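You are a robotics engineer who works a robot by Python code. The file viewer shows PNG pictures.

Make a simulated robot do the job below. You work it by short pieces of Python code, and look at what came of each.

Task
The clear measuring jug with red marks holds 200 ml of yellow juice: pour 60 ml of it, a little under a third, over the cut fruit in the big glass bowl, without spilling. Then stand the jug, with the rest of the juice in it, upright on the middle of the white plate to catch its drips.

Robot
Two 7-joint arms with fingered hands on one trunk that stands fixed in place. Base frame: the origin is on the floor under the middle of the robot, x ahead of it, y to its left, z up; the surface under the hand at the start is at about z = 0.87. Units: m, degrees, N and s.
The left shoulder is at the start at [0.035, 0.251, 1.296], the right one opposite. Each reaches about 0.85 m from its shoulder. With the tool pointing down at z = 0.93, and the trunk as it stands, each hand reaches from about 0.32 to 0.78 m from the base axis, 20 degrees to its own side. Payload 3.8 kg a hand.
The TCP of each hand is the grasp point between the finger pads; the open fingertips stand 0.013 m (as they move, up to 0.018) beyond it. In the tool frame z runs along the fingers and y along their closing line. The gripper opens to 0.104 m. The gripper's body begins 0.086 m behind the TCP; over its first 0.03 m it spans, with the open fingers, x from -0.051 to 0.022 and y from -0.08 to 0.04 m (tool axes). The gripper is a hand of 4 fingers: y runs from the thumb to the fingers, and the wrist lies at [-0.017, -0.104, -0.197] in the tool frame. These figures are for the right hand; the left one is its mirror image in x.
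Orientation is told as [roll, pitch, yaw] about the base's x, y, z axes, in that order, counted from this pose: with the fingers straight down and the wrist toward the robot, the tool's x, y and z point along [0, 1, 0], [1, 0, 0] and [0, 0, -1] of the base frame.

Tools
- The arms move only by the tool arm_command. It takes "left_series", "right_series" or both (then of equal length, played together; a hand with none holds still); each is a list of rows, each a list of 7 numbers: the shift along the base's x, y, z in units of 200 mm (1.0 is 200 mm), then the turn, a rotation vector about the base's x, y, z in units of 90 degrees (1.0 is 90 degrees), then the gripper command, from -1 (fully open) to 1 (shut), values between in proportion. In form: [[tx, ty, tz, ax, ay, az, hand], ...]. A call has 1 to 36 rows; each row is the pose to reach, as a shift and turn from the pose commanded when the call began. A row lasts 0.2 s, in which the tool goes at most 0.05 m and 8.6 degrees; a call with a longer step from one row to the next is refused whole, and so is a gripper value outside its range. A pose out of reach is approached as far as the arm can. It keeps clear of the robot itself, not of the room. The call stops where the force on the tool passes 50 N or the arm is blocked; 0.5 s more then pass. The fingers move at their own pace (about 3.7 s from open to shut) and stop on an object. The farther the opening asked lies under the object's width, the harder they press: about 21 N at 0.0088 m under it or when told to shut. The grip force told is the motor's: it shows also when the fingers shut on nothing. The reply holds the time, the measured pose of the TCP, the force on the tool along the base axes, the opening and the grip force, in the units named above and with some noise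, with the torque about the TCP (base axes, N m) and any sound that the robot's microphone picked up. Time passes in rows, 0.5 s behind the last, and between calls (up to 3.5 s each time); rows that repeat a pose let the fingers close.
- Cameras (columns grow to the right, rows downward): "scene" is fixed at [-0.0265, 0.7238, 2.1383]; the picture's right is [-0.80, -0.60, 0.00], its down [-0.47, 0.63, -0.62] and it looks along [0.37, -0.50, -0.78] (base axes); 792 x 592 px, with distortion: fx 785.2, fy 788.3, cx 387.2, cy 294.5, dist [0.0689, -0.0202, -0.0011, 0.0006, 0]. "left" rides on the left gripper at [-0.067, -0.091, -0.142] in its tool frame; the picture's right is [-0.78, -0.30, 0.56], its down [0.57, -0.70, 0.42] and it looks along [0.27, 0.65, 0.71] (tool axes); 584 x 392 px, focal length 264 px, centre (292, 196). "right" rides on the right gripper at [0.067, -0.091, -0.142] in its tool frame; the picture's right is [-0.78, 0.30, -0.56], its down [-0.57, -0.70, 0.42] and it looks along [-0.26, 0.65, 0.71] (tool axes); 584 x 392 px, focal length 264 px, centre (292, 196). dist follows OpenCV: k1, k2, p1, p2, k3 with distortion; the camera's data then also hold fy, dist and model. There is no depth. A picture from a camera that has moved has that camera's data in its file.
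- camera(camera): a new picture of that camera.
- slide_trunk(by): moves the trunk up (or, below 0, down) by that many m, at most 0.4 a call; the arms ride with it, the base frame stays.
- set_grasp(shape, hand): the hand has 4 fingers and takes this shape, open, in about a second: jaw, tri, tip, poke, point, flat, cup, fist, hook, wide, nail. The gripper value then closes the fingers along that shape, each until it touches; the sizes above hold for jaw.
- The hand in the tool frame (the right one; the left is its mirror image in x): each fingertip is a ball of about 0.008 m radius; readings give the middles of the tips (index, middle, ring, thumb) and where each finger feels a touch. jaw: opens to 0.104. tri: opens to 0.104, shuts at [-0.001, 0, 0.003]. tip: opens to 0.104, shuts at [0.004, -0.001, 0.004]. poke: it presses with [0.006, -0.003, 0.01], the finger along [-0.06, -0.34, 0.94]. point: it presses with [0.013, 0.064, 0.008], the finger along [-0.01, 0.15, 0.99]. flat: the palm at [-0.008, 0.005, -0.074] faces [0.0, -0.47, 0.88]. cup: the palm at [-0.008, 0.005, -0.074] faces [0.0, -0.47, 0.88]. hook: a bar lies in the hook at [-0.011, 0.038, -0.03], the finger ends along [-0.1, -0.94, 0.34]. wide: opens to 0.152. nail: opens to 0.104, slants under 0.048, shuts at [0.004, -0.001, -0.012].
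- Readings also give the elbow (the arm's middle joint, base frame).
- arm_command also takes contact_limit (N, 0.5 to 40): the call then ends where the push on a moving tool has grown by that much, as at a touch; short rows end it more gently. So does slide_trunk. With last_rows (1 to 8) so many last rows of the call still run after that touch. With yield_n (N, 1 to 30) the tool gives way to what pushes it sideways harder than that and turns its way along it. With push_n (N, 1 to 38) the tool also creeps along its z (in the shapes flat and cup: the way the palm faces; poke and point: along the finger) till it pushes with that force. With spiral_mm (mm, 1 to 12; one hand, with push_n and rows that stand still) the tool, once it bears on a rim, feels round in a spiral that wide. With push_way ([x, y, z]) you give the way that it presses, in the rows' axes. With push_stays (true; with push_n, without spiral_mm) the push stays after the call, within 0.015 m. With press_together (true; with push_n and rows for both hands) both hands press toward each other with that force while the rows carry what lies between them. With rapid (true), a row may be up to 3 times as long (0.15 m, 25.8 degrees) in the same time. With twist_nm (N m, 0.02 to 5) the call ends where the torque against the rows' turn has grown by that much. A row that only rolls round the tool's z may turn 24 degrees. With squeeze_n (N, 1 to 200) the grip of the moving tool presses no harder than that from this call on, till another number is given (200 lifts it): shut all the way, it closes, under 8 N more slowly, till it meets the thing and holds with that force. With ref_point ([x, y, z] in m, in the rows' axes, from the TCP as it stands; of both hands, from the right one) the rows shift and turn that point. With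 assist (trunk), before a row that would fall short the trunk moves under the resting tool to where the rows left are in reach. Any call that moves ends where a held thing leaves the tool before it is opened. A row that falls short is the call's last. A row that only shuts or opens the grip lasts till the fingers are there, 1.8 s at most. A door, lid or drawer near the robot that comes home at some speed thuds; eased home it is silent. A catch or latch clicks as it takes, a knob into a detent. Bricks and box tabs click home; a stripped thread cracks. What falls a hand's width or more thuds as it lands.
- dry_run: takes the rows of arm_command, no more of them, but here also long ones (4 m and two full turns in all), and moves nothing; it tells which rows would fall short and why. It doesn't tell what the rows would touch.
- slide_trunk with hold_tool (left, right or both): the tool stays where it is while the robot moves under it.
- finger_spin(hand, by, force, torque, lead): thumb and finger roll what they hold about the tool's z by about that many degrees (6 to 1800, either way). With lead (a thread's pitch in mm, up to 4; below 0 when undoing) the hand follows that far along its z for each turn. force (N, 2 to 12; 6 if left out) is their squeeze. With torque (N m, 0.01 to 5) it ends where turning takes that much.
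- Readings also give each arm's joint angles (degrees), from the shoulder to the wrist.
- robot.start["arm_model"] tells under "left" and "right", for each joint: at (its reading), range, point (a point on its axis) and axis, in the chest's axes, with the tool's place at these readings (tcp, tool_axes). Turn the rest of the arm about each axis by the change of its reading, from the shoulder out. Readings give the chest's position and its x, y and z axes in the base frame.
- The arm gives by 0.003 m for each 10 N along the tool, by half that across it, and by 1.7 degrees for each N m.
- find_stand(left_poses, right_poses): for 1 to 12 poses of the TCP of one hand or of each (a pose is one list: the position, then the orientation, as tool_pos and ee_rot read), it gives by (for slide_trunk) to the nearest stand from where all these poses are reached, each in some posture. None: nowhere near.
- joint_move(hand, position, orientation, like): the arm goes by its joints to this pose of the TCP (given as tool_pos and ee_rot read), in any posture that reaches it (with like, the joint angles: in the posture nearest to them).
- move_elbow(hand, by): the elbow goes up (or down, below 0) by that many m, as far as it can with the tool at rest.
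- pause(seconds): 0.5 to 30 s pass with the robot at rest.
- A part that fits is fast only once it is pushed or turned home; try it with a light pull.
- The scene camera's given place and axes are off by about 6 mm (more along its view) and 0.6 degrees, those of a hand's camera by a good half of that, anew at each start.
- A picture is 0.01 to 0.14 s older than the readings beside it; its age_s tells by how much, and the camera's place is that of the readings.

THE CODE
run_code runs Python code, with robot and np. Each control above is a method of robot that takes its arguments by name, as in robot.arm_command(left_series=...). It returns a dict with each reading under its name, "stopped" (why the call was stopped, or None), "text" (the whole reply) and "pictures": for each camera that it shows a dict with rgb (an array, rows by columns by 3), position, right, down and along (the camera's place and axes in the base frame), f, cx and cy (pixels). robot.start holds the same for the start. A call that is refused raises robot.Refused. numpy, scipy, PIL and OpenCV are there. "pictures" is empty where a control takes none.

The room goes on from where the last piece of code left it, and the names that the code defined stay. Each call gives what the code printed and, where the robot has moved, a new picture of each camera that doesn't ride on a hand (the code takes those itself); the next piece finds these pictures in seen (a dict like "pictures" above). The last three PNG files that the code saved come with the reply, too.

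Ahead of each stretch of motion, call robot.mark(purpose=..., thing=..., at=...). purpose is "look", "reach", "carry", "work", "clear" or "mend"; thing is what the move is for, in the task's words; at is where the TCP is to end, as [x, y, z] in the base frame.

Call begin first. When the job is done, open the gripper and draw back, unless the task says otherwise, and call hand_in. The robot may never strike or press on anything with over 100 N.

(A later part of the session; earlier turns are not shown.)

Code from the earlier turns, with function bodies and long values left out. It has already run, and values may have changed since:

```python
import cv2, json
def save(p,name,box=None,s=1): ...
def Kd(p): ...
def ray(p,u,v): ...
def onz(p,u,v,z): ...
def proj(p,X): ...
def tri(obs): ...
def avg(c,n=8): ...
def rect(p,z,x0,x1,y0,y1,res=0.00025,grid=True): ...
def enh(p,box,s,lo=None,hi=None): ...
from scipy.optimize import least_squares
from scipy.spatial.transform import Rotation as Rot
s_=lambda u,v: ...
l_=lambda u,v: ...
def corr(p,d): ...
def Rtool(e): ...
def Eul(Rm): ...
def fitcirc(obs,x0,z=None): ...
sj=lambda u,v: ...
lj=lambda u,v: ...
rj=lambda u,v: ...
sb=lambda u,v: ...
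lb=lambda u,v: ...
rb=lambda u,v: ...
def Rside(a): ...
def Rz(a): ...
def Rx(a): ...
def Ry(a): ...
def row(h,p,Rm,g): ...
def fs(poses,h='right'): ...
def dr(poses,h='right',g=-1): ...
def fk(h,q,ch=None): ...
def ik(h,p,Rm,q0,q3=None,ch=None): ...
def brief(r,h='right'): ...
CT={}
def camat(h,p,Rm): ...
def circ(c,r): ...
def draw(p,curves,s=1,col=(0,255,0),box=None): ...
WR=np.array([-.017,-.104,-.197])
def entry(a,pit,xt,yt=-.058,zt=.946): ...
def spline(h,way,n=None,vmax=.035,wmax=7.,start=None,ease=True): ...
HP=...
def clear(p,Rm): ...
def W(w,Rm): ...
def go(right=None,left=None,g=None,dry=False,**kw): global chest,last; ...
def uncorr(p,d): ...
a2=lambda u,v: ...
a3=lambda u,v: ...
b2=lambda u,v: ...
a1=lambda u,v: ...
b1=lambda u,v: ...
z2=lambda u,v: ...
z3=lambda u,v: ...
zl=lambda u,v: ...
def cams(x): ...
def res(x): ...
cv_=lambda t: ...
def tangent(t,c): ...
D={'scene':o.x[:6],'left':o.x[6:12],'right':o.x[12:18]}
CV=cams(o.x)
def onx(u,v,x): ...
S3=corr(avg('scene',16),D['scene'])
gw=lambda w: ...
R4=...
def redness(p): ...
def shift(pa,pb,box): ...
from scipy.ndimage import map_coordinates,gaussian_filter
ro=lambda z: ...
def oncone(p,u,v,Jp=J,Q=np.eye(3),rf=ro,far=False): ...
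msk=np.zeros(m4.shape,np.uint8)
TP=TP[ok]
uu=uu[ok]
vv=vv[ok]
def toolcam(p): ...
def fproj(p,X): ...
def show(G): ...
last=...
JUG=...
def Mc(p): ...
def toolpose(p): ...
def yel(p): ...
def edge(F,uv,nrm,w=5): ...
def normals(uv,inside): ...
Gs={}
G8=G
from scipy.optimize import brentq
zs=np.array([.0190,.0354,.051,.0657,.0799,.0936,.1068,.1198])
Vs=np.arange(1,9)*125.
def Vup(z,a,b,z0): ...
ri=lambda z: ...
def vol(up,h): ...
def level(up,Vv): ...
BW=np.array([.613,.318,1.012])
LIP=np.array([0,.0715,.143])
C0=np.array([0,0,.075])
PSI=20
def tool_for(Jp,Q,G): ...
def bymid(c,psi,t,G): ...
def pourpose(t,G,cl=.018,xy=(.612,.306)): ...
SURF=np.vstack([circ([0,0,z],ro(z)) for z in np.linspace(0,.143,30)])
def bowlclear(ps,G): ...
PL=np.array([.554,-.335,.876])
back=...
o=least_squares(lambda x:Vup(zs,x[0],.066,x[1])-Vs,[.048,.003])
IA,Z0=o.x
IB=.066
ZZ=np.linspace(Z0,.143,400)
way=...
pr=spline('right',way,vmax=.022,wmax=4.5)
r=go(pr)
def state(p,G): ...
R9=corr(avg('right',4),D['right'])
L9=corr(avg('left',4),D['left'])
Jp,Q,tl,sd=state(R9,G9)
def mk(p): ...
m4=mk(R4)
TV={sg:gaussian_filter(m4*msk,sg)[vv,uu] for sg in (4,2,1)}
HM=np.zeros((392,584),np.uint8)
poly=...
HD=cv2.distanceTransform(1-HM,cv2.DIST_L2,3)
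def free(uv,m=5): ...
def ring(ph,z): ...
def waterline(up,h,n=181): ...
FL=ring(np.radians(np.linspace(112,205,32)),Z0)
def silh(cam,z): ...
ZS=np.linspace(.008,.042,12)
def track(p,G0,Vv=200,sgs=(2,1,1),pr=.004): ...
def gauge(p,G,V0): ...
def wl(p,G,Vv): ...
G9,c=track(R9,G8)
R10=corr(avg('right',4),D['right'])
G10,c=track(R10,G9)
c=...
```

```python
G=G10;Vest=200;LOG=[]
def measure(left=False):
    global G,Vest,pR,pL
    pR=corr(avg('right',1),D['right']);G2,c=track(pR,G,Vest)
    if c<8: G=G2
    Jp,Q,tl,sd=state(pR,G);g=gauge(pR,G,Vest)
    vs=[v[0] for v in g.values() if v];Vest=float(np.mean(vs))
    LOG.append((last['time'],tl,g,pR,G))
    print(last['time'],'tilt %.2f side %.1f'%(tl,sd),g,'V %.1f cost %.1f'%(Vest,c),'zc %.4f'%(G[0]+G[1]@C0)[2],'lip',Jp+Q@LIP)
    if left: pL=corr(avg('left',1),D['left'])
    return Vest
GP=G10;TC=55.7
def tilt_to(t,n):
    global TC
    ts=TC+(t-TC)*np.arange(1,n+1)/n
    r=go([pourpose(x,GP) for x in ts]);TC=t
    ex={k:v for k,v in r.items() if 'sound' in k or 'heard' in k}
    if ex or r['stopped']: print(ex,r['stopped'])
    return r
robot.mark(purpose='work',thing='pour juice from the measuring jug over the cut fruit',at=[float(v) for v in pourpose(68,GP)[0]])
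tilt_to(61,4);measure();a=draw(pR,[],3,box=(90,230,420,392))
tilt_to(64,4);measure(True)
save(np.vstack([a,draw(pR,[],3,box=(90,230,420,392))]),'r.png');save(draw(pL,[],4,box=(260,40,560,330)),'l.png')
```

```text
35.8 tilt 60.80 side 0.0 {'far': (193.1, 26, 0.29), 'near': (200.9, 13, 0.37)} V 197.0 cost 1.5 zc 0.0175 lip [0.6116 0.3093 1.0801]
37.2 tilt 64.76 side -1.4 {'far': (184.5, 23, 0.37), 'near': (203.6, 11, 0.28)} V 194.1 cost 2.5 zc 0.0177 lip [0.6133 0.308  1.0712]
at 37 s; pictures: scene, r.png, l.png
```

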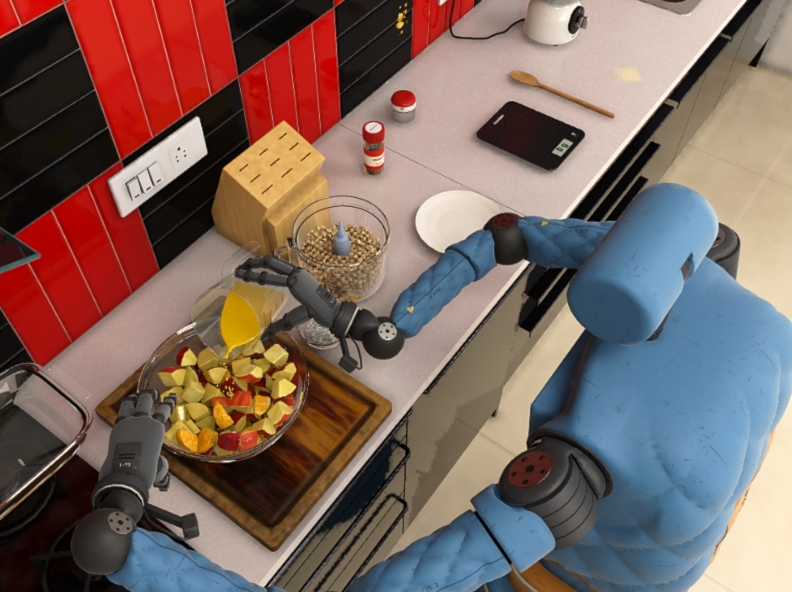

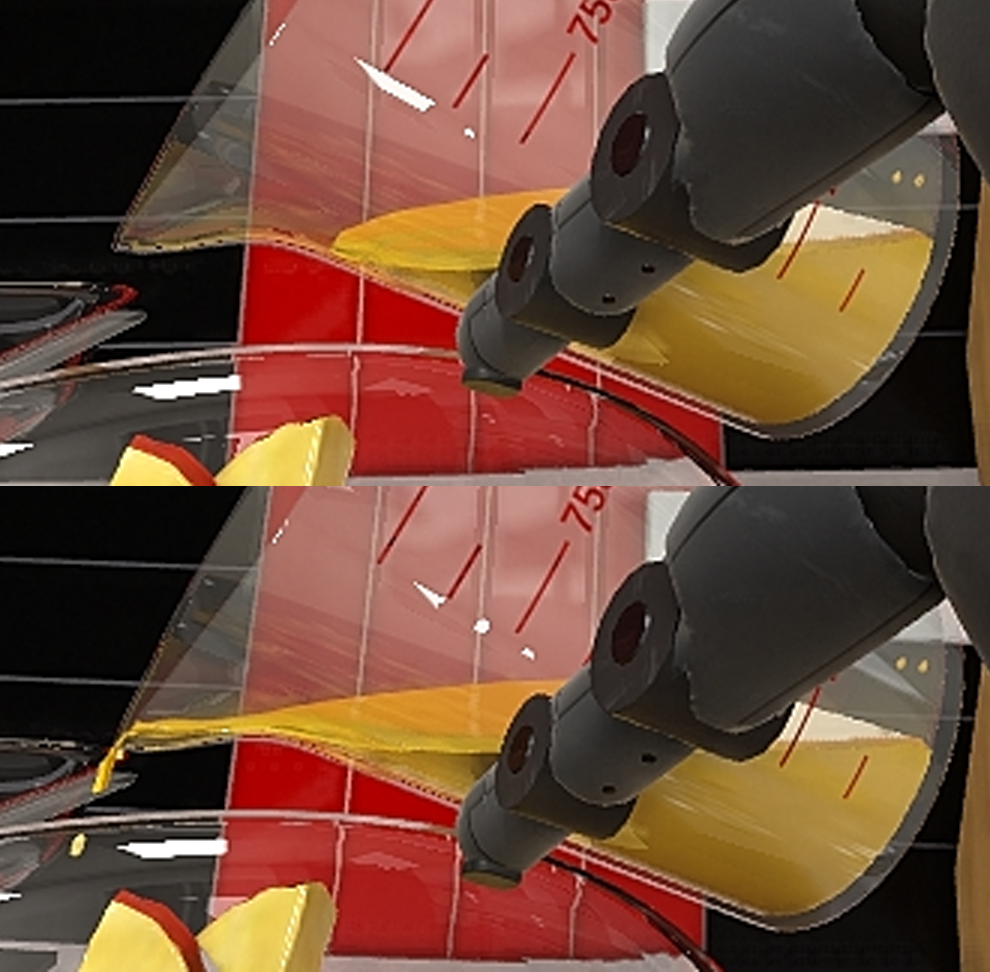

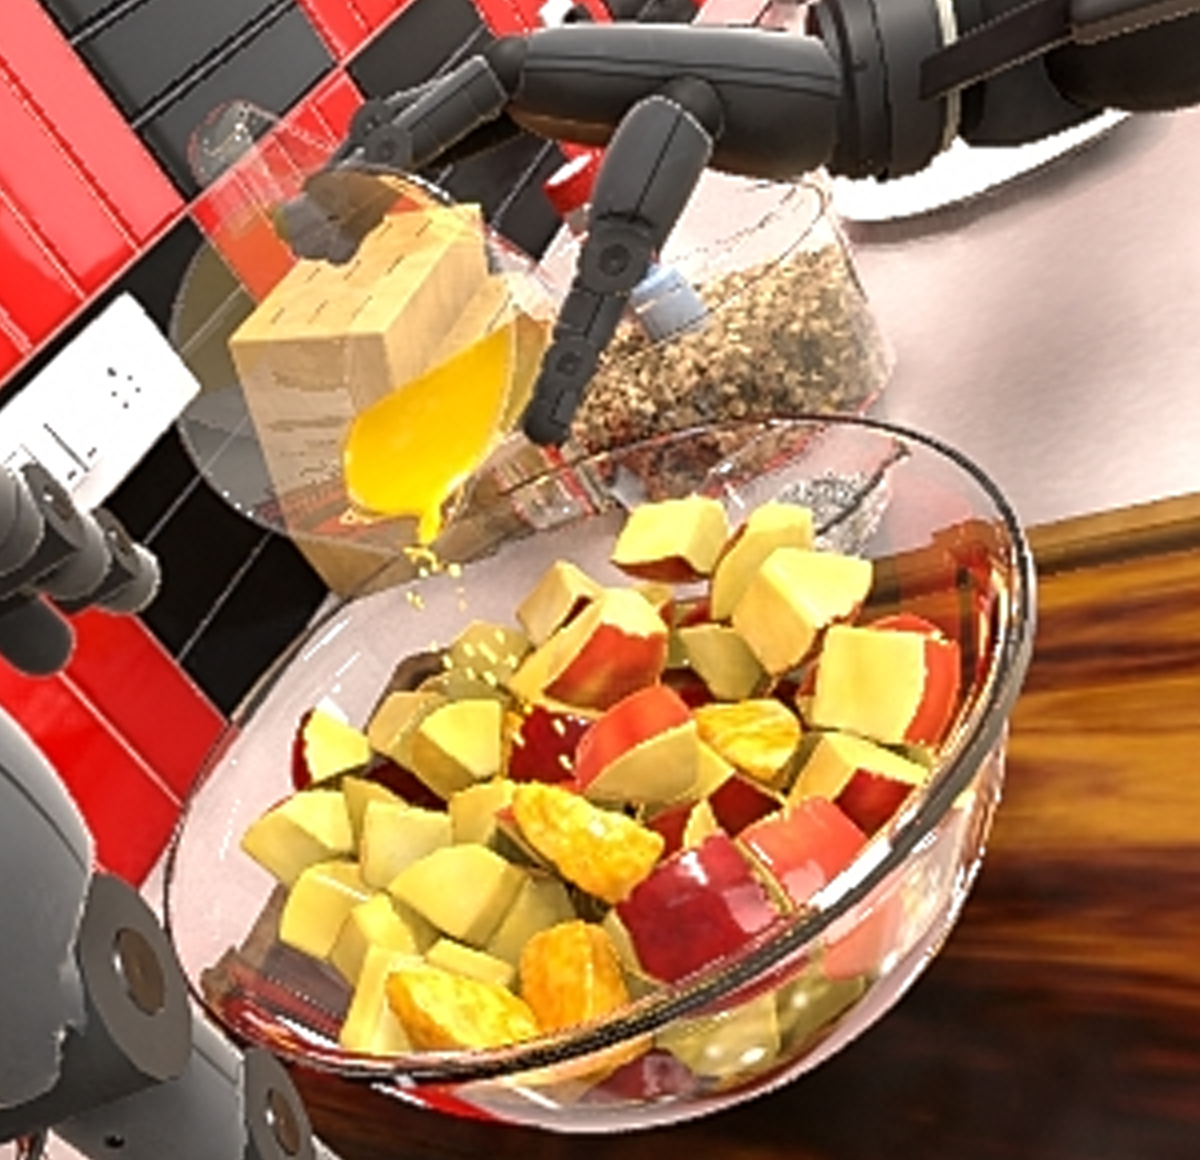

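```python
def vhold(t):
    up=Rx(-t).T@[0,0,1];return vol(up,up@[0,.056,.114])
hist=[(LOG[-1][0],Vest)]
measure();rate=3.;hold=0;EX=46
for it in range(16):
    tl=LOG[-1][1];g=LOG[-1][2]
    if not(g['far'] and g['near']) or abs(g['far'][0]-g['near'][0])>38: print('gauge doubt');break
    trem=(Vest-139.)/max(rate,2.)-.55
    if trem<1.0:
        hold=int(max(0,round(trem/.2)));break
    want=brentq(lambda t:vhold(t)-(Vest-rate*.8-EX),55,80)
    d=float(np.clip(min(want,70.5)-tl,0.05,1.2))
    if rate>11: d=.05
    r=tilt_to(TC+d,2)
    if r['stopped']: break
    vp=Vest;Vest-=rate*.8;measure();hist.append((last['time'],Vest))
    rr=(vp-Vest)/min(hist[-1][0]-hist[-2][0],1.0);rate=.5*rate+.5*max(rr,0);print('   rate',round(rr,1),round(rate,1))
ts=[TC+.05*(i+1) for i in range(hold)]+[TC-2.5,TC-5.5,TC-7.5,TC-8.5,TC-9]
r=go([pourpose(x,GP) for x in ts]);TC=ts[-1];brief(r)
Vest-=3;measure(True)
ims=[draw(x[3],[],2,box=(90,230,420,392)) for x in LOG[-7:-1]]
save(np.vstack([np.hstack(ims[i:i+2]) for i in range(0,len(ims)-1,2)]),'r0.png')
save(draw(pR,[wl(pR,G,140)],4,box=(90,230,420,392)),'r.png');save(draw(pL,[],4,box=(260,40,560,330)),'l.png')
```

```text
37.2 tilt 64.77 side -1.6 {'far': (179.9, 23, 0.31), 'near': (200.4, 11, 0.29)} V 190.2 cost 2.4 zc 0.0179 lip [0.6134 0.3081 1.071 ]
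42.0 tilt 65.44 side -1.2 {'far': (180.0, 23, 0.33), 'near': (191.2, 10, 0.23)} V 185.6 cost 2.3 zc 0.0180 lip [0.6115 0.3068 1.0666]
   rate 4.6 3.8
43.0 tilt 67.07 side -1.3 {'far': (177.1, 19, 0.26), 'near': (192.3, 10, 0.29)} V 184.7 cost 2.2 zc 0.0180 lip [0.6129 0.3073 1.0639]
   rate 0.9 2.3
44.1 tilt 67.04 side -1.2 {'far': (163.9, 21, 0.14), 'near': (183.4, 10, 0.22)} V 173.7 cost 2.6 zc 0.0179 lip [0.6129 0.3074 1.0642]
   rate 11.0 6.7
45.1 tilt 67.92 side -1.3 {'far': (156.4, 19, 0.35), 'near': (171.4, 10, 0.36)} V 163.9 cost 2.9 zc 0.0179 lip [0.6136 0.3092 1.0612]
   rate 9.8 8.2
46.2 tilt 69.21 side -1.4 {'far': (148.6, 17, 0.32), 'near': (170.2, 10, 0.21)} V 159.4 cost 3.1 zc 0.0181 lip [0.6111 0.3092 1.0587]
   rate 4.5 6.4
47.2 tilt 69.02 side -1.4 {'far': (143.4, 18, 0.28), 'near': (150.6, 11, 0.19)} V 147.0 cost 3.3 zc 0.0181 lip [0.6105 0.3095 1.0588]
   rate 12.4 9.4
t 49.3 stop None {'tool_pos': [0.6287, 0.2125, 1.1158], 'ee_rot': [64.9, -54.3, -33.4], 'contact_force': [-0.7, 0.5, -2.8], 'ft_torque': [0.01, 0.05, -0.01], 'width': 0.102, 'finger_force': 19.6, 'shape': 'wide', 'fingertips': [[0.0116, 0.0583, 0.0027], [-0.0109, 0.0561, 0.005], [-0.0336, 0.0557, 0.0012], [-0.0003, -0.0608, 0.0012]], 'touch': [[0.012, 0.0444, -0.0077], [-0.0112, 0.05, 0.0045], [-0.0345, 0.0491, 0.0021], [0.0006, -0.0537, -0.002]], 'joint angles': [81.3, -8.3, -90.5, 75.3, -33.9, -69.8, 132.6], 'elbow': [0.3646, -0.1735, 1.0932]} {"right joints allow a turn about the tool's z of": [80.0, -160.0], 'trunk travel left (down, up)': [-0.326, 0.43], 'chest position': [0.0459, 0.0028, 1.175], 'chest axes': [[0.9936, -0.0002, -0.113], [0.0, 1.0, -0.0022], [0.113, 0.0022, 0.9936]]}
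49.3 tilt 60.47 side -1.8 {'far': (136.3, 15, 0.15), 'near': (152.6, 14, 0.4)} V 144.4 cost 2.0 zc 0.0180 lip [0.6112 0.3074 1.0795]
at 49 s; pictures: scene, r0.png, r.png, l.png
```

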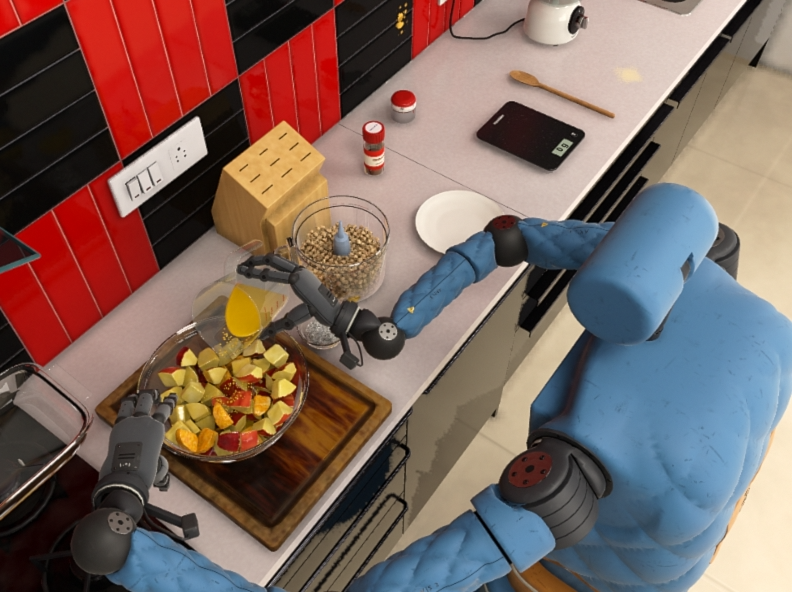

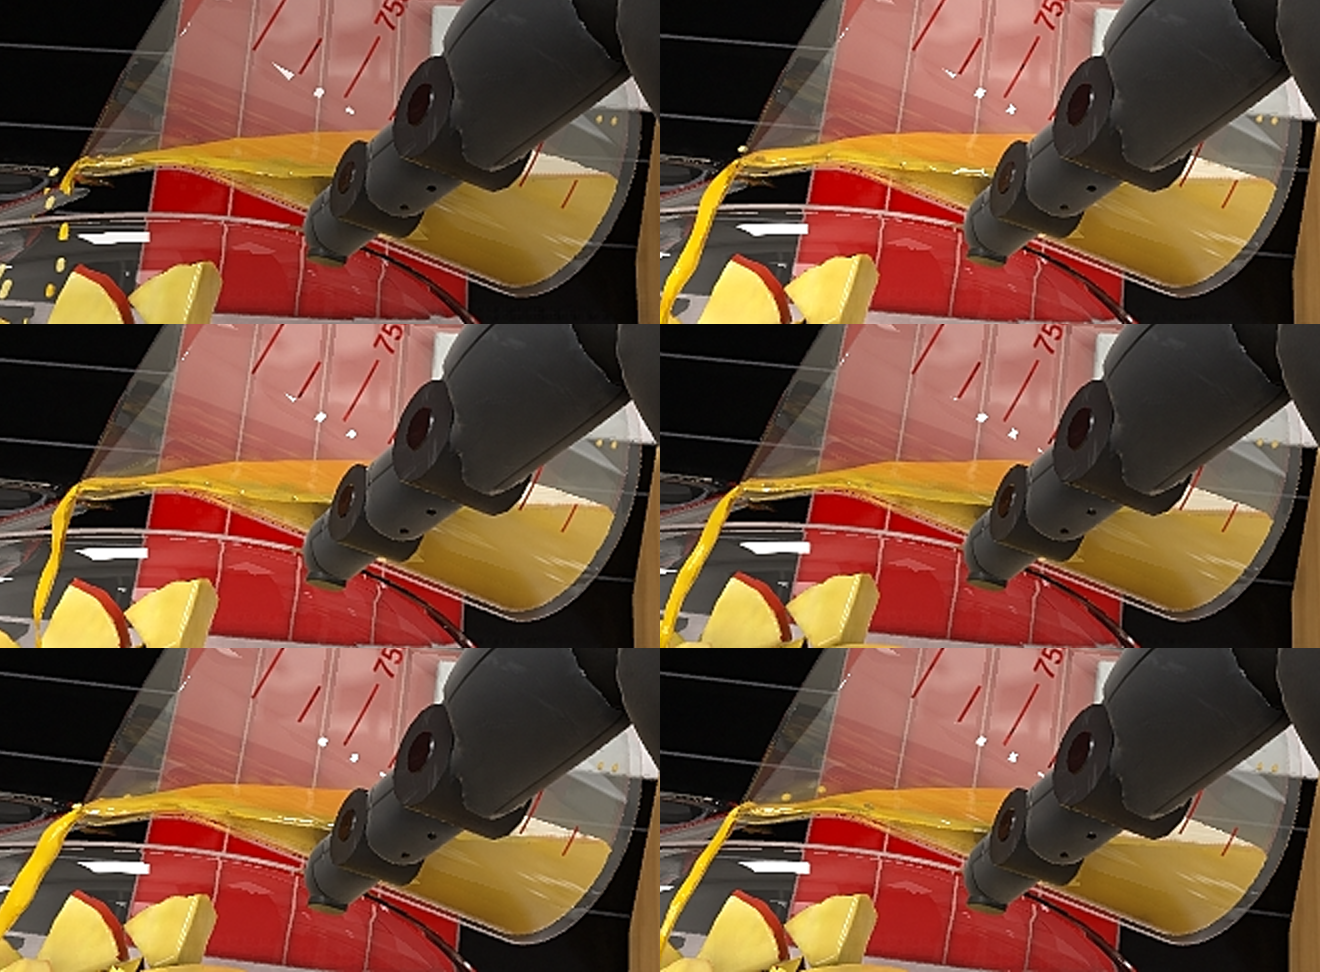

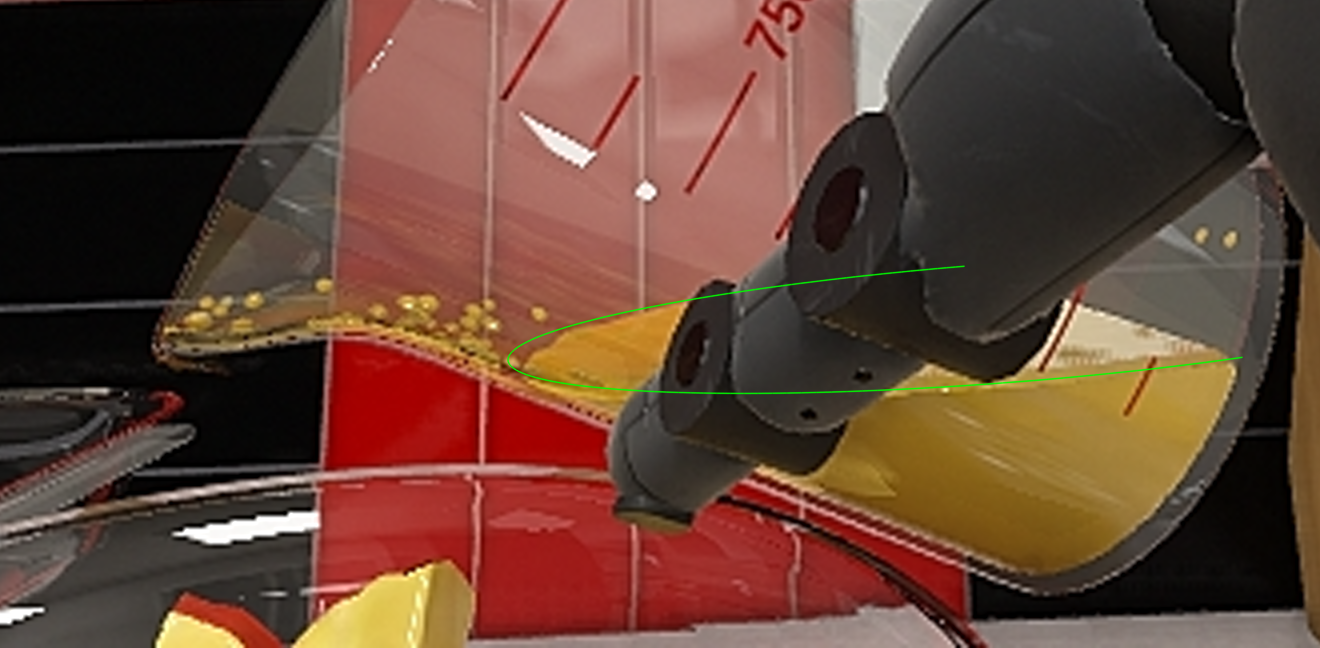

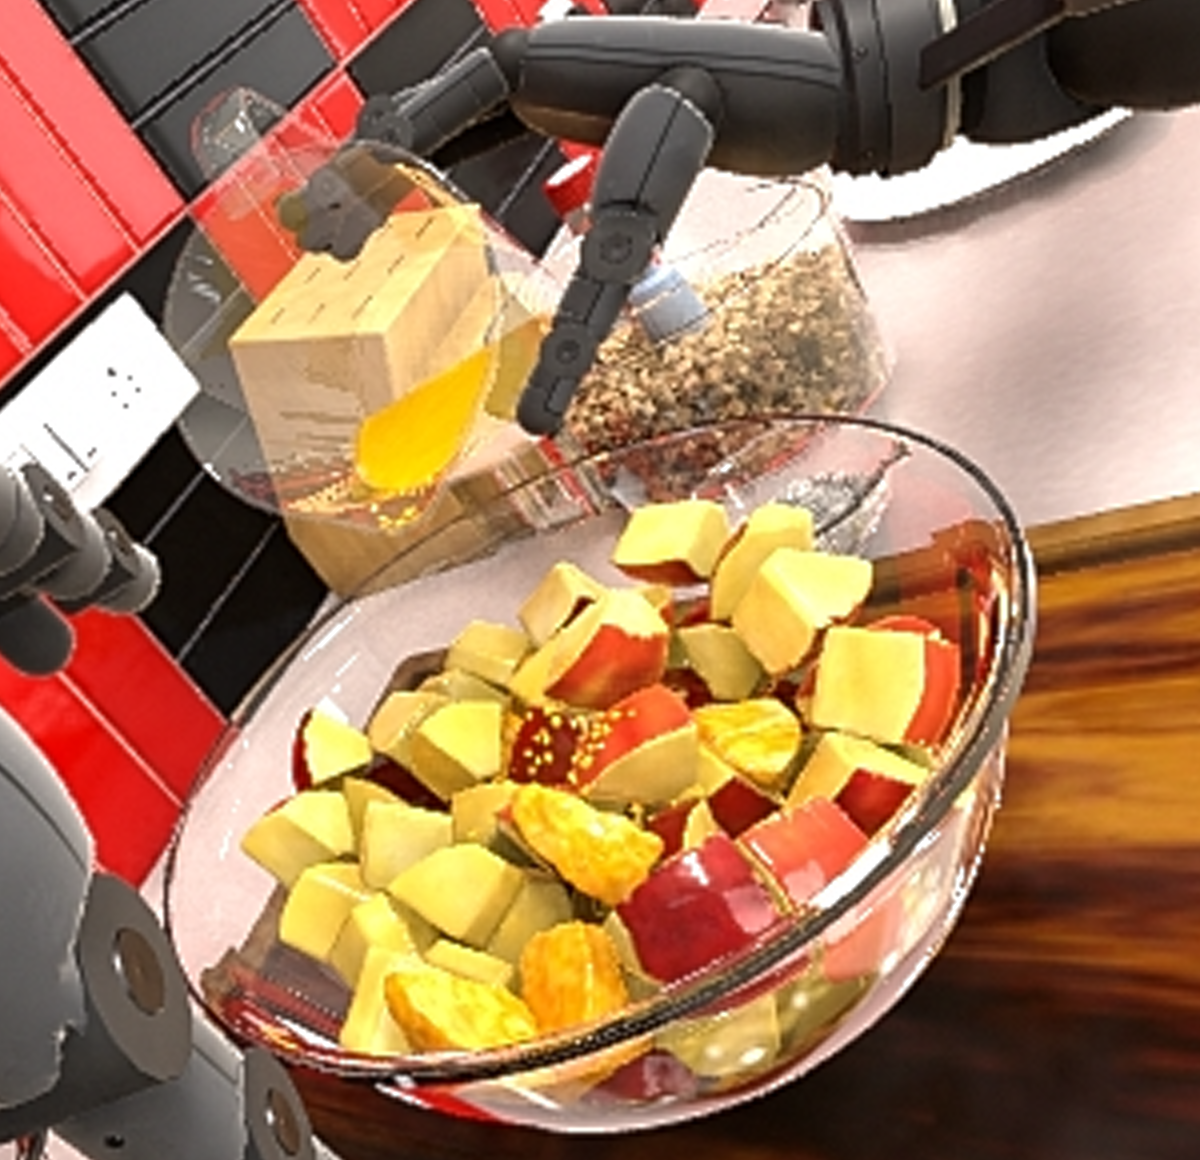

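```python
measure(True)
pA=LOG[0][3];GA=LOG[0][4]
def prof(p,G,V0):
    Jp,Q,tl,sd=state(p,G);up=Q[2];Y=yel(p).astype(float);h=level(up,V0)
    X,ph=waterline(up,h);uv=fproj(p,Jp+X@Q.T)
    for nm in ('far','near'):
        k=(X[:,2]>.006)&(X[:,2]<.108)&free(uv)&((ph<68)&(X[:,2]>.05) if nm=='far' else (ph>120)&(X[:,2]<.06))
        n=normals(uv[k],fproj(p,Jp+X[k].mean(0)@Q.T-[0,0,.03]));E,gs=edge(Y,uv[k],n,6)
        Xs=np.array([oncone(p,u,v,Jp,Q,ri,far=nm=='far') for u,v in E])
        print(nm,np.round(Xs[::2,2]*1000),np.round((Xs[::2]@up-h)*1000,1))
    print('ml/mm',vol(up,h+.001)-V0)
prof(R10,G10,200);prof(pA,GA,200);prof(LOG[-2][3],LOG[-2][4],140);prof(pR,G,140)
save(np.vstack([draw(pA,[wl(pA,GA,200)],5,box=(180,280,420,385)),draw(pR,[wl(pR,G,140)],5,box=(180,280,420,385))]),'r.png')
```

```text
49.3 tilt 60.64 side -1.9 {'far': (137.4, 15, 0.21), 'near': (153.9, 14, 0.37)} V 145.7 cost 2.3 zc 0.0180 lip [0.6117 0.3073 1.079 ]
far [63. 67. 69. 72. 75. 77. 80. 82. 84. 86. 88. 89.] [-0.7 -0.4 -0.5 -0.6 -0.7 -1.1 -1.2 -1.3 -1.3 -1.5 -1.5 -1.6]
near [33. 29. 26. 23. 19. 16. 12.  9.] [0.9 0.8 0.7 1.2 0.9 2.2 0.8 0.1]
ml/mm 9.695893818904977
far [ 62.  66.  70.  74.  77.  81.  84.  87.  90.  93.  95.  98. 100. 102.] [-0.5 -0.5 -0.3 -0.3 -0.6 -0.7 -0.8 -0.7 -0.7 -0.7 -0.9 -0.9 -1.7 -1.6]
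near [32. 28. 24. 20. 16. 11.  7.] [ 0.4  0.   0.2  0.   0.1 -0.3 -1.5]
ml/mm 10.2422942441803
far [70. 73. 75. 78. 81. 83. 85. 87.] [-0.3 -0.4 -0.6 -0.8 -0.6 -0.3 -0.4 -0.6]
near [49. 46. 35. 31. 27. 23. 19. 15. 11.] [1.8 2.9 1.8 1.4 1.3 1.8 1.2 1.3 1.6]
ml/mm 8.405114791641864
far [70. 73. 76. 79. 81. 84. 86. 88.] [ 0.1 -0.  -0.1 -0.2 -0.3 -0.3 -0.4 -0.5]
near [49. 46. 35. 31. 27. 23. 19. 15. 11.] [2.3 2.9 1.9 1.9 1.5 1.5 1.9 1.6 1.8]
ml/mm 8.42252192768521
at 53 s; pictures: r.png
```

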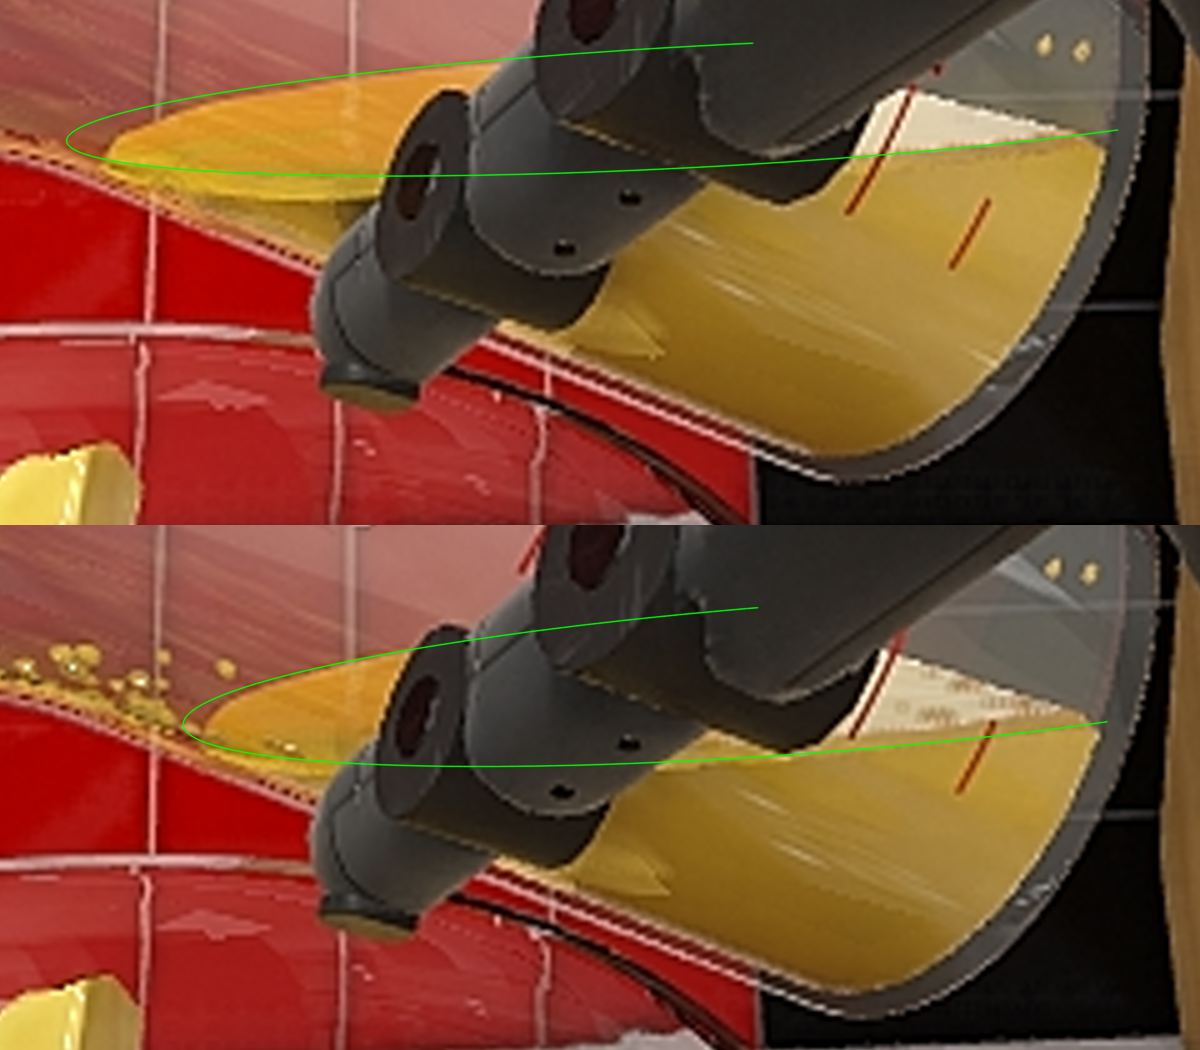

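```python
r=robot.pause(seconds=8);last=r;print(r['right_mean force'],r['right_finger_force'],r['right_width'])
measure();prof(pR,G,140)
for t,tl,g,_,_ in LOG: print(t,round(tl,1),round((g['far'][0]+g['near'][0])/2,1),round((g['far'][0]+g['near'][0])/2-vhold(tl),1))
print(TC)
```

```text
[-0.18, -0.03, -3.08] 20.2 0.1021
64.7 tilt 60.40 side -2.0 {'far': (138.1, 16, 0.1), 'near': (154.0, 14, 0.3)} V 146.1 cost 2.2 zc 0.0184 lip [0.6114 0.3075 1.0793]
far [70. 73. 76. 78. 81. 83. 85. 87.] [ 0.  -0.1 -0.1 -0.1 -0.2 -0.3 -0.4 -0.3]
near [49. 46. 35. 31. 27. 23. 19. 15. 11.] [1.8 3.  1.6 1.7 1.6 1.7 1.6 1.6 1.6]
ml/mm 8.398861902025402
35.8 60.8 197.0 -10.0
37.2 64.8 194.1 36.0
37.2 64.8 190.2 32.2
42.0 65.4 185.6 35.3
43.0 67.1 184.7 52.6
44.1 67.0 173.7 41.2
45.1 67.9 163.9 40.8
46.2 69.2 159.4 49.6
47.2 69.0 147.0 35.3
49.3 60.5 144.4 -66.9
49.3 60.6 145.7 -63.4
64.7 60.4 146.1 -66.2
59.68120625561082
at 65 s; pictures: scene
```

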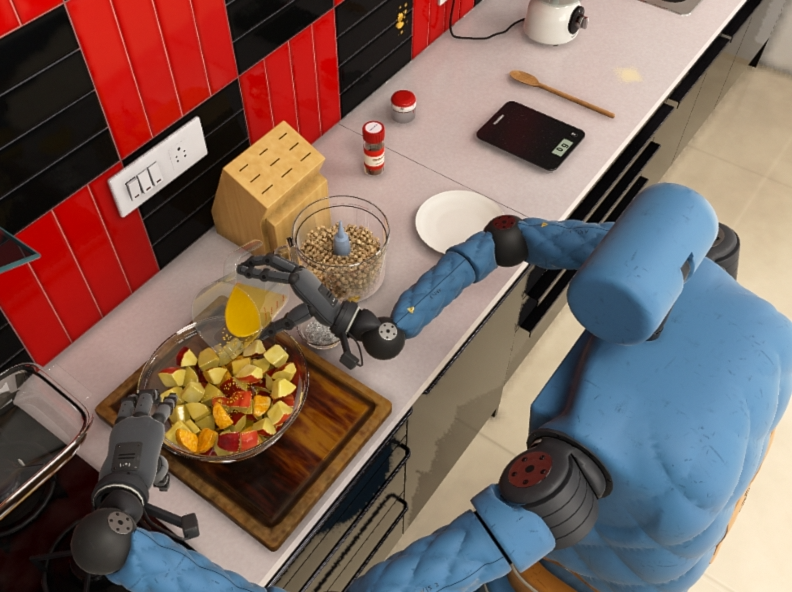

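```python
robot.mark(purpose='work',thing='pour juice from the measuring jug over the cut fruit',at=[float(v) for v in pourpose(59.7,GP)[0]])
ts=[60.6,62.2,64,65.8,67.3,68.4,69.1,69.5]
r=go([pourpose(x,GP) for x in ts]);TC=ts[-1];measure()
def flow(ex): return max(0,(ex-29))**1.3*.19
hold=0
for it in range(5):
    tl=LOG[-1][1];v=Vest;t=0
    while v>138.5 and t<5: v-=flow(v-vhold(tl))*.05;t+=.05
    print('   need',round(t,2))
    if t<1.5: hold=int(max(0,round((t-.3)/.2)));break
    want=brentq(lambda t:vhold(t)-(Vest-43),55,80)
    tilt_to(TC+float(np.clip(min(want,70.8)-tl,.02,.8)),1);measure()
ts=[TC+.02*(i+1) for i in range(hold)]+[TC-2.5,TC-5.5,TC-8,60.3,59.7]
r=go([pourpose(x,GP) for x in ts]);TC=ts[-1]
measure(True);prof(pR,G,140)
save(np.vstack([draw(LOG[-2][3],[],3,box=(90,230,420,392)),draw(pR,[wl(pR,G,140)],3,box=(90,230,420,392))]),'r.png');save(draw(pL,[],4,box=(260,40,560,330)),'l.png')
```

```text
67.0 tilt 70.24 side -1.5 {'far': (130.2, 17, 0.2), 'near': (146.5, 10, 0.2)} V 138.3 cost 3.4 zc 0.0184 lip [0.6138 0.3081 1.0582]
   need 0
68.7 tilt 60.52 side -1.8 {'far': (125.1, 12, 0.11), 'near': (142.7, 15, 0.33)} V 133.9 cost 2.3 zc 0.0184 lip [0.6135 0.3085 1.0799]
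far [71. 73. 76. 79. 81. 83. 85. 87.] [-1.6 -1.7 -1.8 -1.8 -1.7 -1.7 -1.9 -1.9]
near [48. 38. 32. 28. 24. 20. 16. 12.  7.] [ 0.6  2.6  0.1  0.3  0.5  0.7  0.7  0.4 -0.9]
ml/mm 8.409776270416643
at 69 s; pictures: scene, r.png, l.png
```

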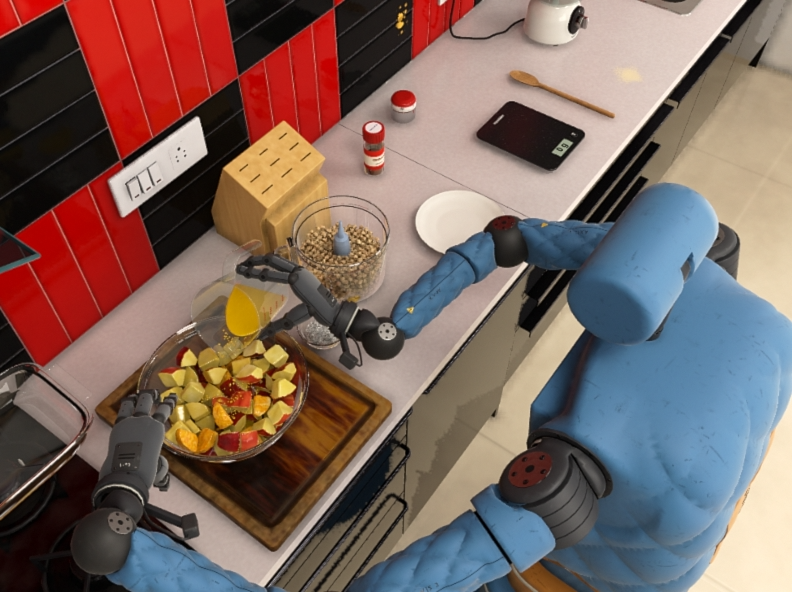

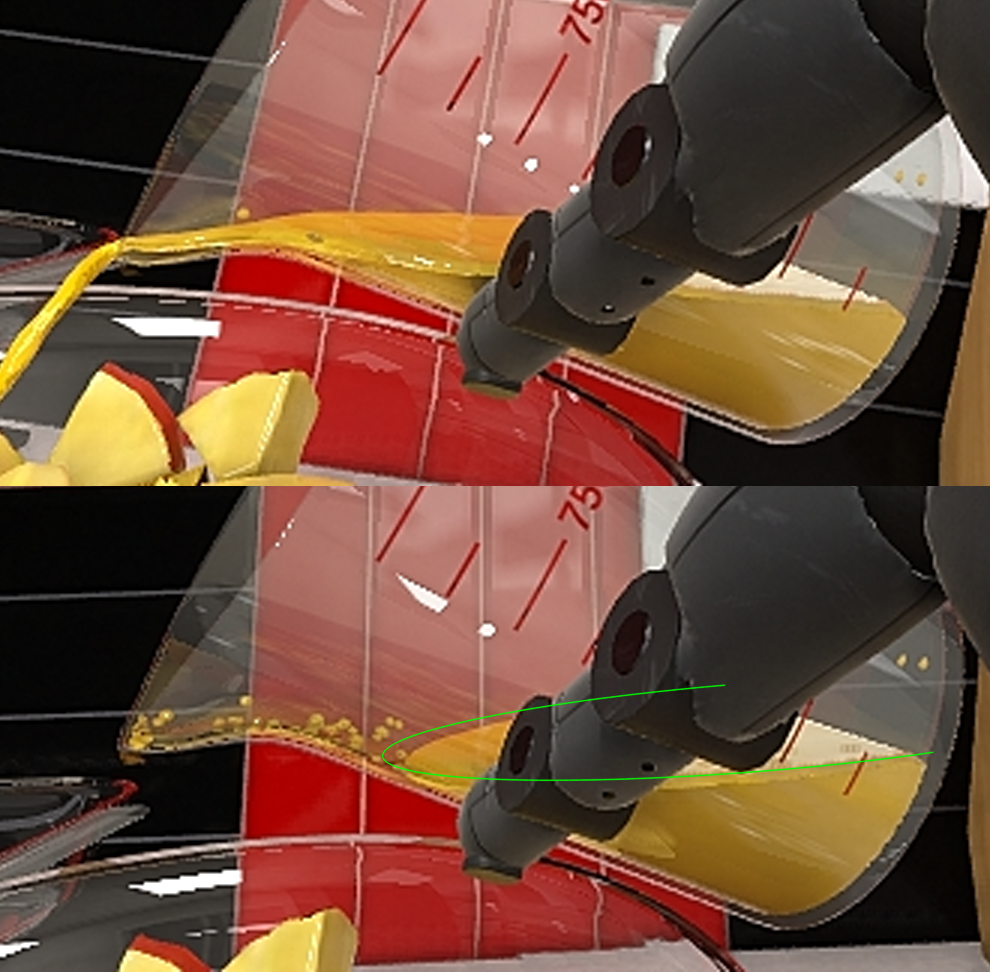

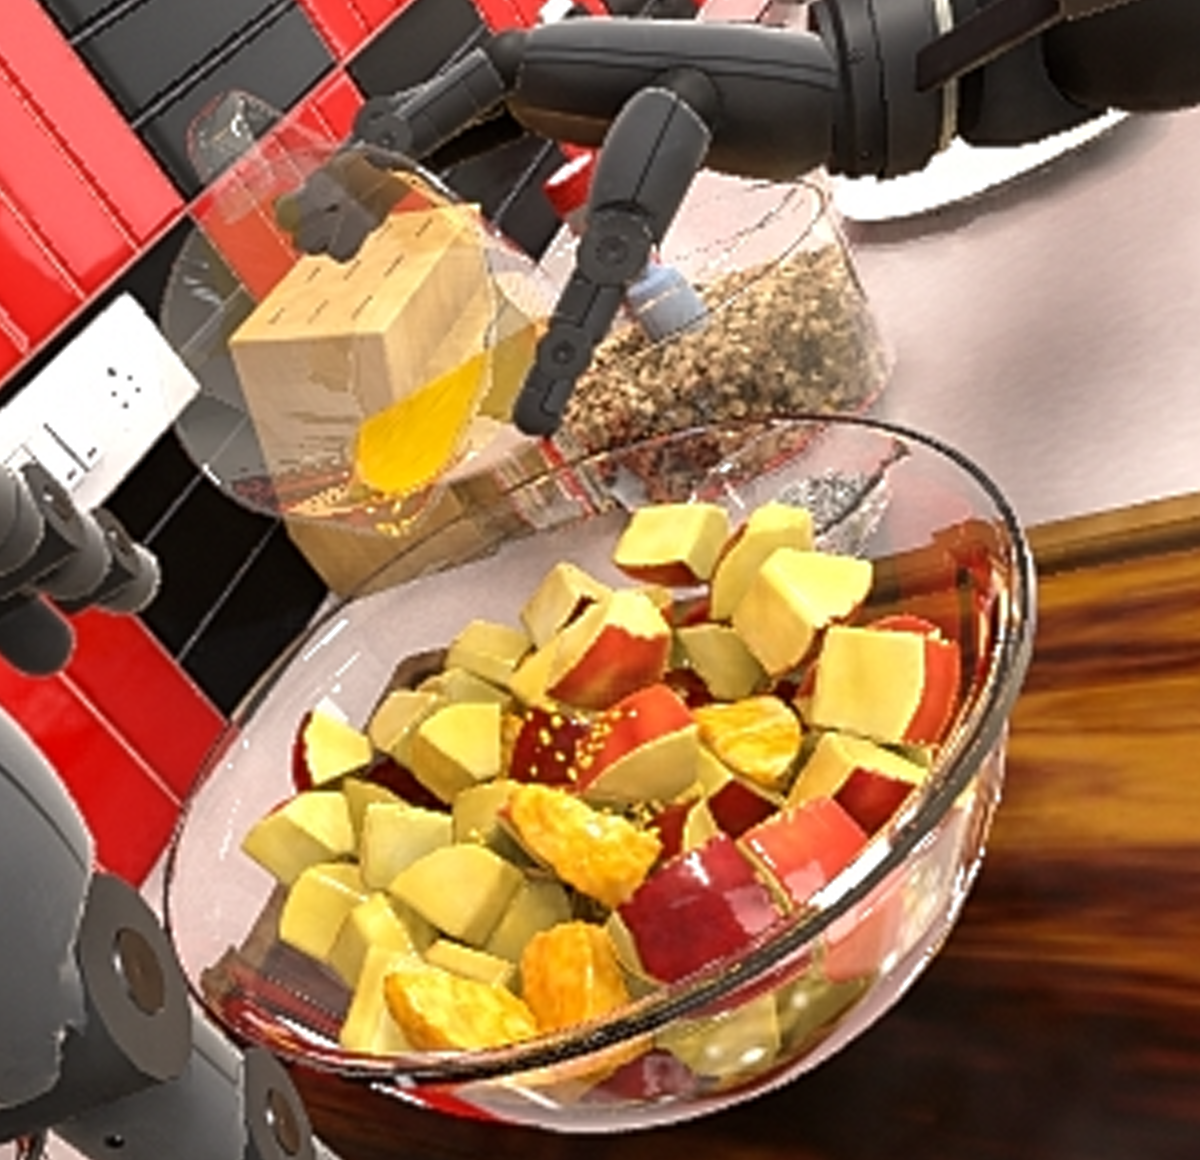

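```python
ims=[rect(p,.888,.43,.68,-.46,-.21,.0005) for p in (S3,CV['R'],CV['R1'],CV['R2'],CV['R3'],CV['L2'])]
for im in ims: cv2.circle(im,(int((-.21+.335)/.0005),int((.68-.555)/.0005)),int(.1/.0005),(0,255,0),1)
save(np.vstack([np.hstack(ims[:3]),np.hstack(ims[3:])]),'s.png')
```

```text
at 69 s; pictures: s.png
```

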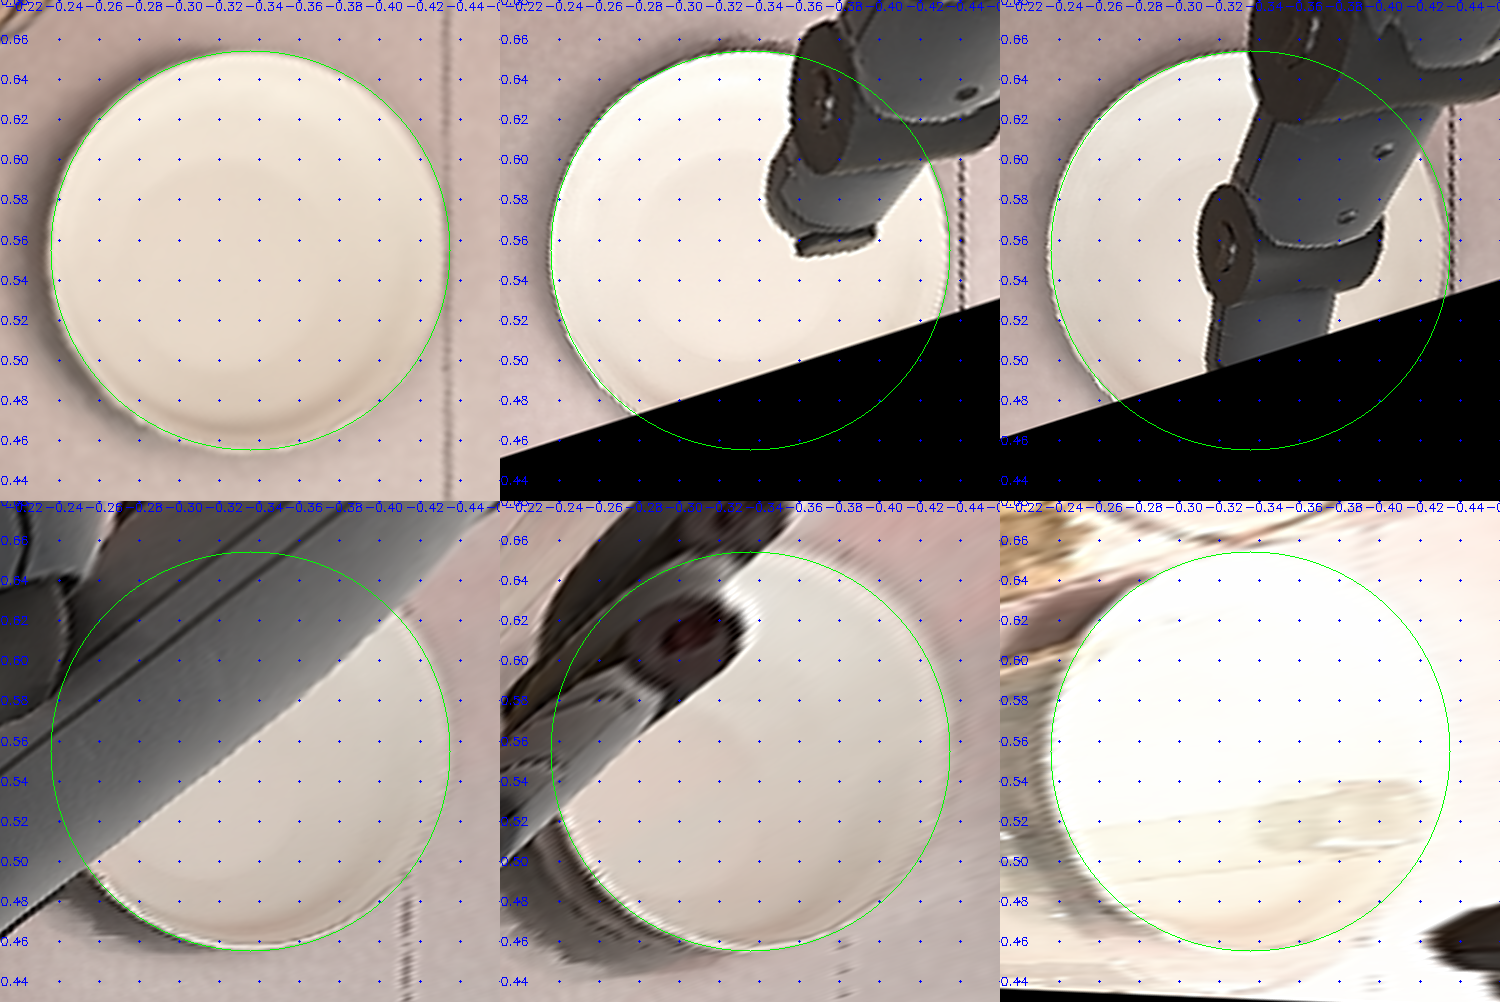

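```python
PL=np.array([.554,-.334,.876]);GC=G;print(show(GC))
def gmix(Ga,Gb,s):
    Q=Ga[1]@Rot.from_rotvec(s*Rot.from_matrix(Ga[1].T@Gb[1]).as_rotvec()).as_matrix()
    return Ga[0]+Ga[1]@C0-Q@C0,Q
GH=gmix(GC,Gs['5'],.3)
way=[bymid([.625,.205,1.135],19,32,GC),bymid([.575,.12,1.132],14,5,GC),bymid([.525,-.05,1.118],5,0,GH),bymid([.535,-.24,1.065],-5,0,GH),bymid(PL+[0,0,.075+.022],-8,0,GH)]
pr=spline('right',way,vmax=.026,wmax=5);print(len(pr),min(bowlclear(x,GC)[0] for x in pr))
def procclear(ps):
    X=np.vstack([ps[0]+(GC[0]+SURF@GC[1].T)@ps[1].T,ps[0]+HP@ps[1].T])
    return np.hypot(np.maximum(np.linalg.norm(X[:,:2]-[.681,-.082],axis=1)-.098,0),np.maximum(X[:,2]-1.005,0)).min()
fin=bymid(PL+C0,-8,0,GH)
t=dr(pr[1::2]+[pr[-1],fin,(fin[0]+Rz(-8)@[-.06,0,.005],fin[1])],g=1);t1=go(pr,dry=True);print(t,t1,min(procclear(x) for x in pr))
if t.startswith('every') and t1.startswith('every') and min(procclear(x) for x in pr)>.025 and min(bowlclear(x,GC)[0] for x in pr)>.014:
    robot.mark(purpose='carry',thing='measuring jug',at=[float(v) for v in fin[0]])
    r=go(pr);brief(r)
    pR=corr(avg('right',3),D['right']);G,c=track(pR,GC,137,sgs=(4,2,1,1));Jp,Q,tl,sd=state(pR,G);print(show(G),c,(G[0]+G[1]@C0),Jp,Q[:,2],tl)
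    save(draw(pR,[Jp+c@Q.T for c in JUG]+[circ([.554,-.334,.888],.1)],3,box=(90,100,520,392)),'r.png')
```

```text
(array([ 0.51,  0.8 , -3.44]), array([-2.85,  7.78,  2.12]))
33 0.019
every row is in reach every row is in reach 0.0274938894363671
t 79.6 stop None {'tool_pos': [0.5384, -0.3361, 0.9761], 'ee_rot': [95.7, -0.3, -77.8], 'contact_force': [-0.2, -0.5, -2.2], 'ft_torque': [-0.03, 0.03, -0.01], 'width': 0.1045, 'finger_force': 20.0, 'shape': 'wide', 'fingertips': [[0.0117, 0.0589, 0.0028], [-0.0104, 0.0585, 0.0047], [-0.0335, 0.0559, 0.0005], [0.0001, -0.0582, 0.0021]], 'touch': [[0.0118, 0.0531, 0.0028], [-0.0116, 0.0522, 0.005], [-0.0339, 0.0516, 0.0018], [-0.0007, -0.0522, 0.0008]], 'joint angles': [0.1, 29.8, -15.5, 122.1, -57.1, -53.4, 168.0], 'elbow': [0.0604, -0.4086, 0.8906]} {"right joints allow a turn about the tool's z of": [140.0, -30.0], 'trunk travel left (down, up)': [-0.326, 0.43], 'chest position': [0.0437, 0.0003, 1.1766], 'chest axes': [[0.9938, -0.0001, -0.1111], [0.0, 1.0, -0.0007], [0.1111, 0.0007, 0.9938]]}
(array([ 1.35, -0.4 , -3.16]), array([-2.92,  7.96,  2.41])) 1.5271793238481917 [-0.0045  0.0024  0.0187] [ 0.5534 -0.3347  0.9001] [0.0479 0.0141 0.9988] 2.8646763039653007
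at 80 s; pictures: scene, r.png
```

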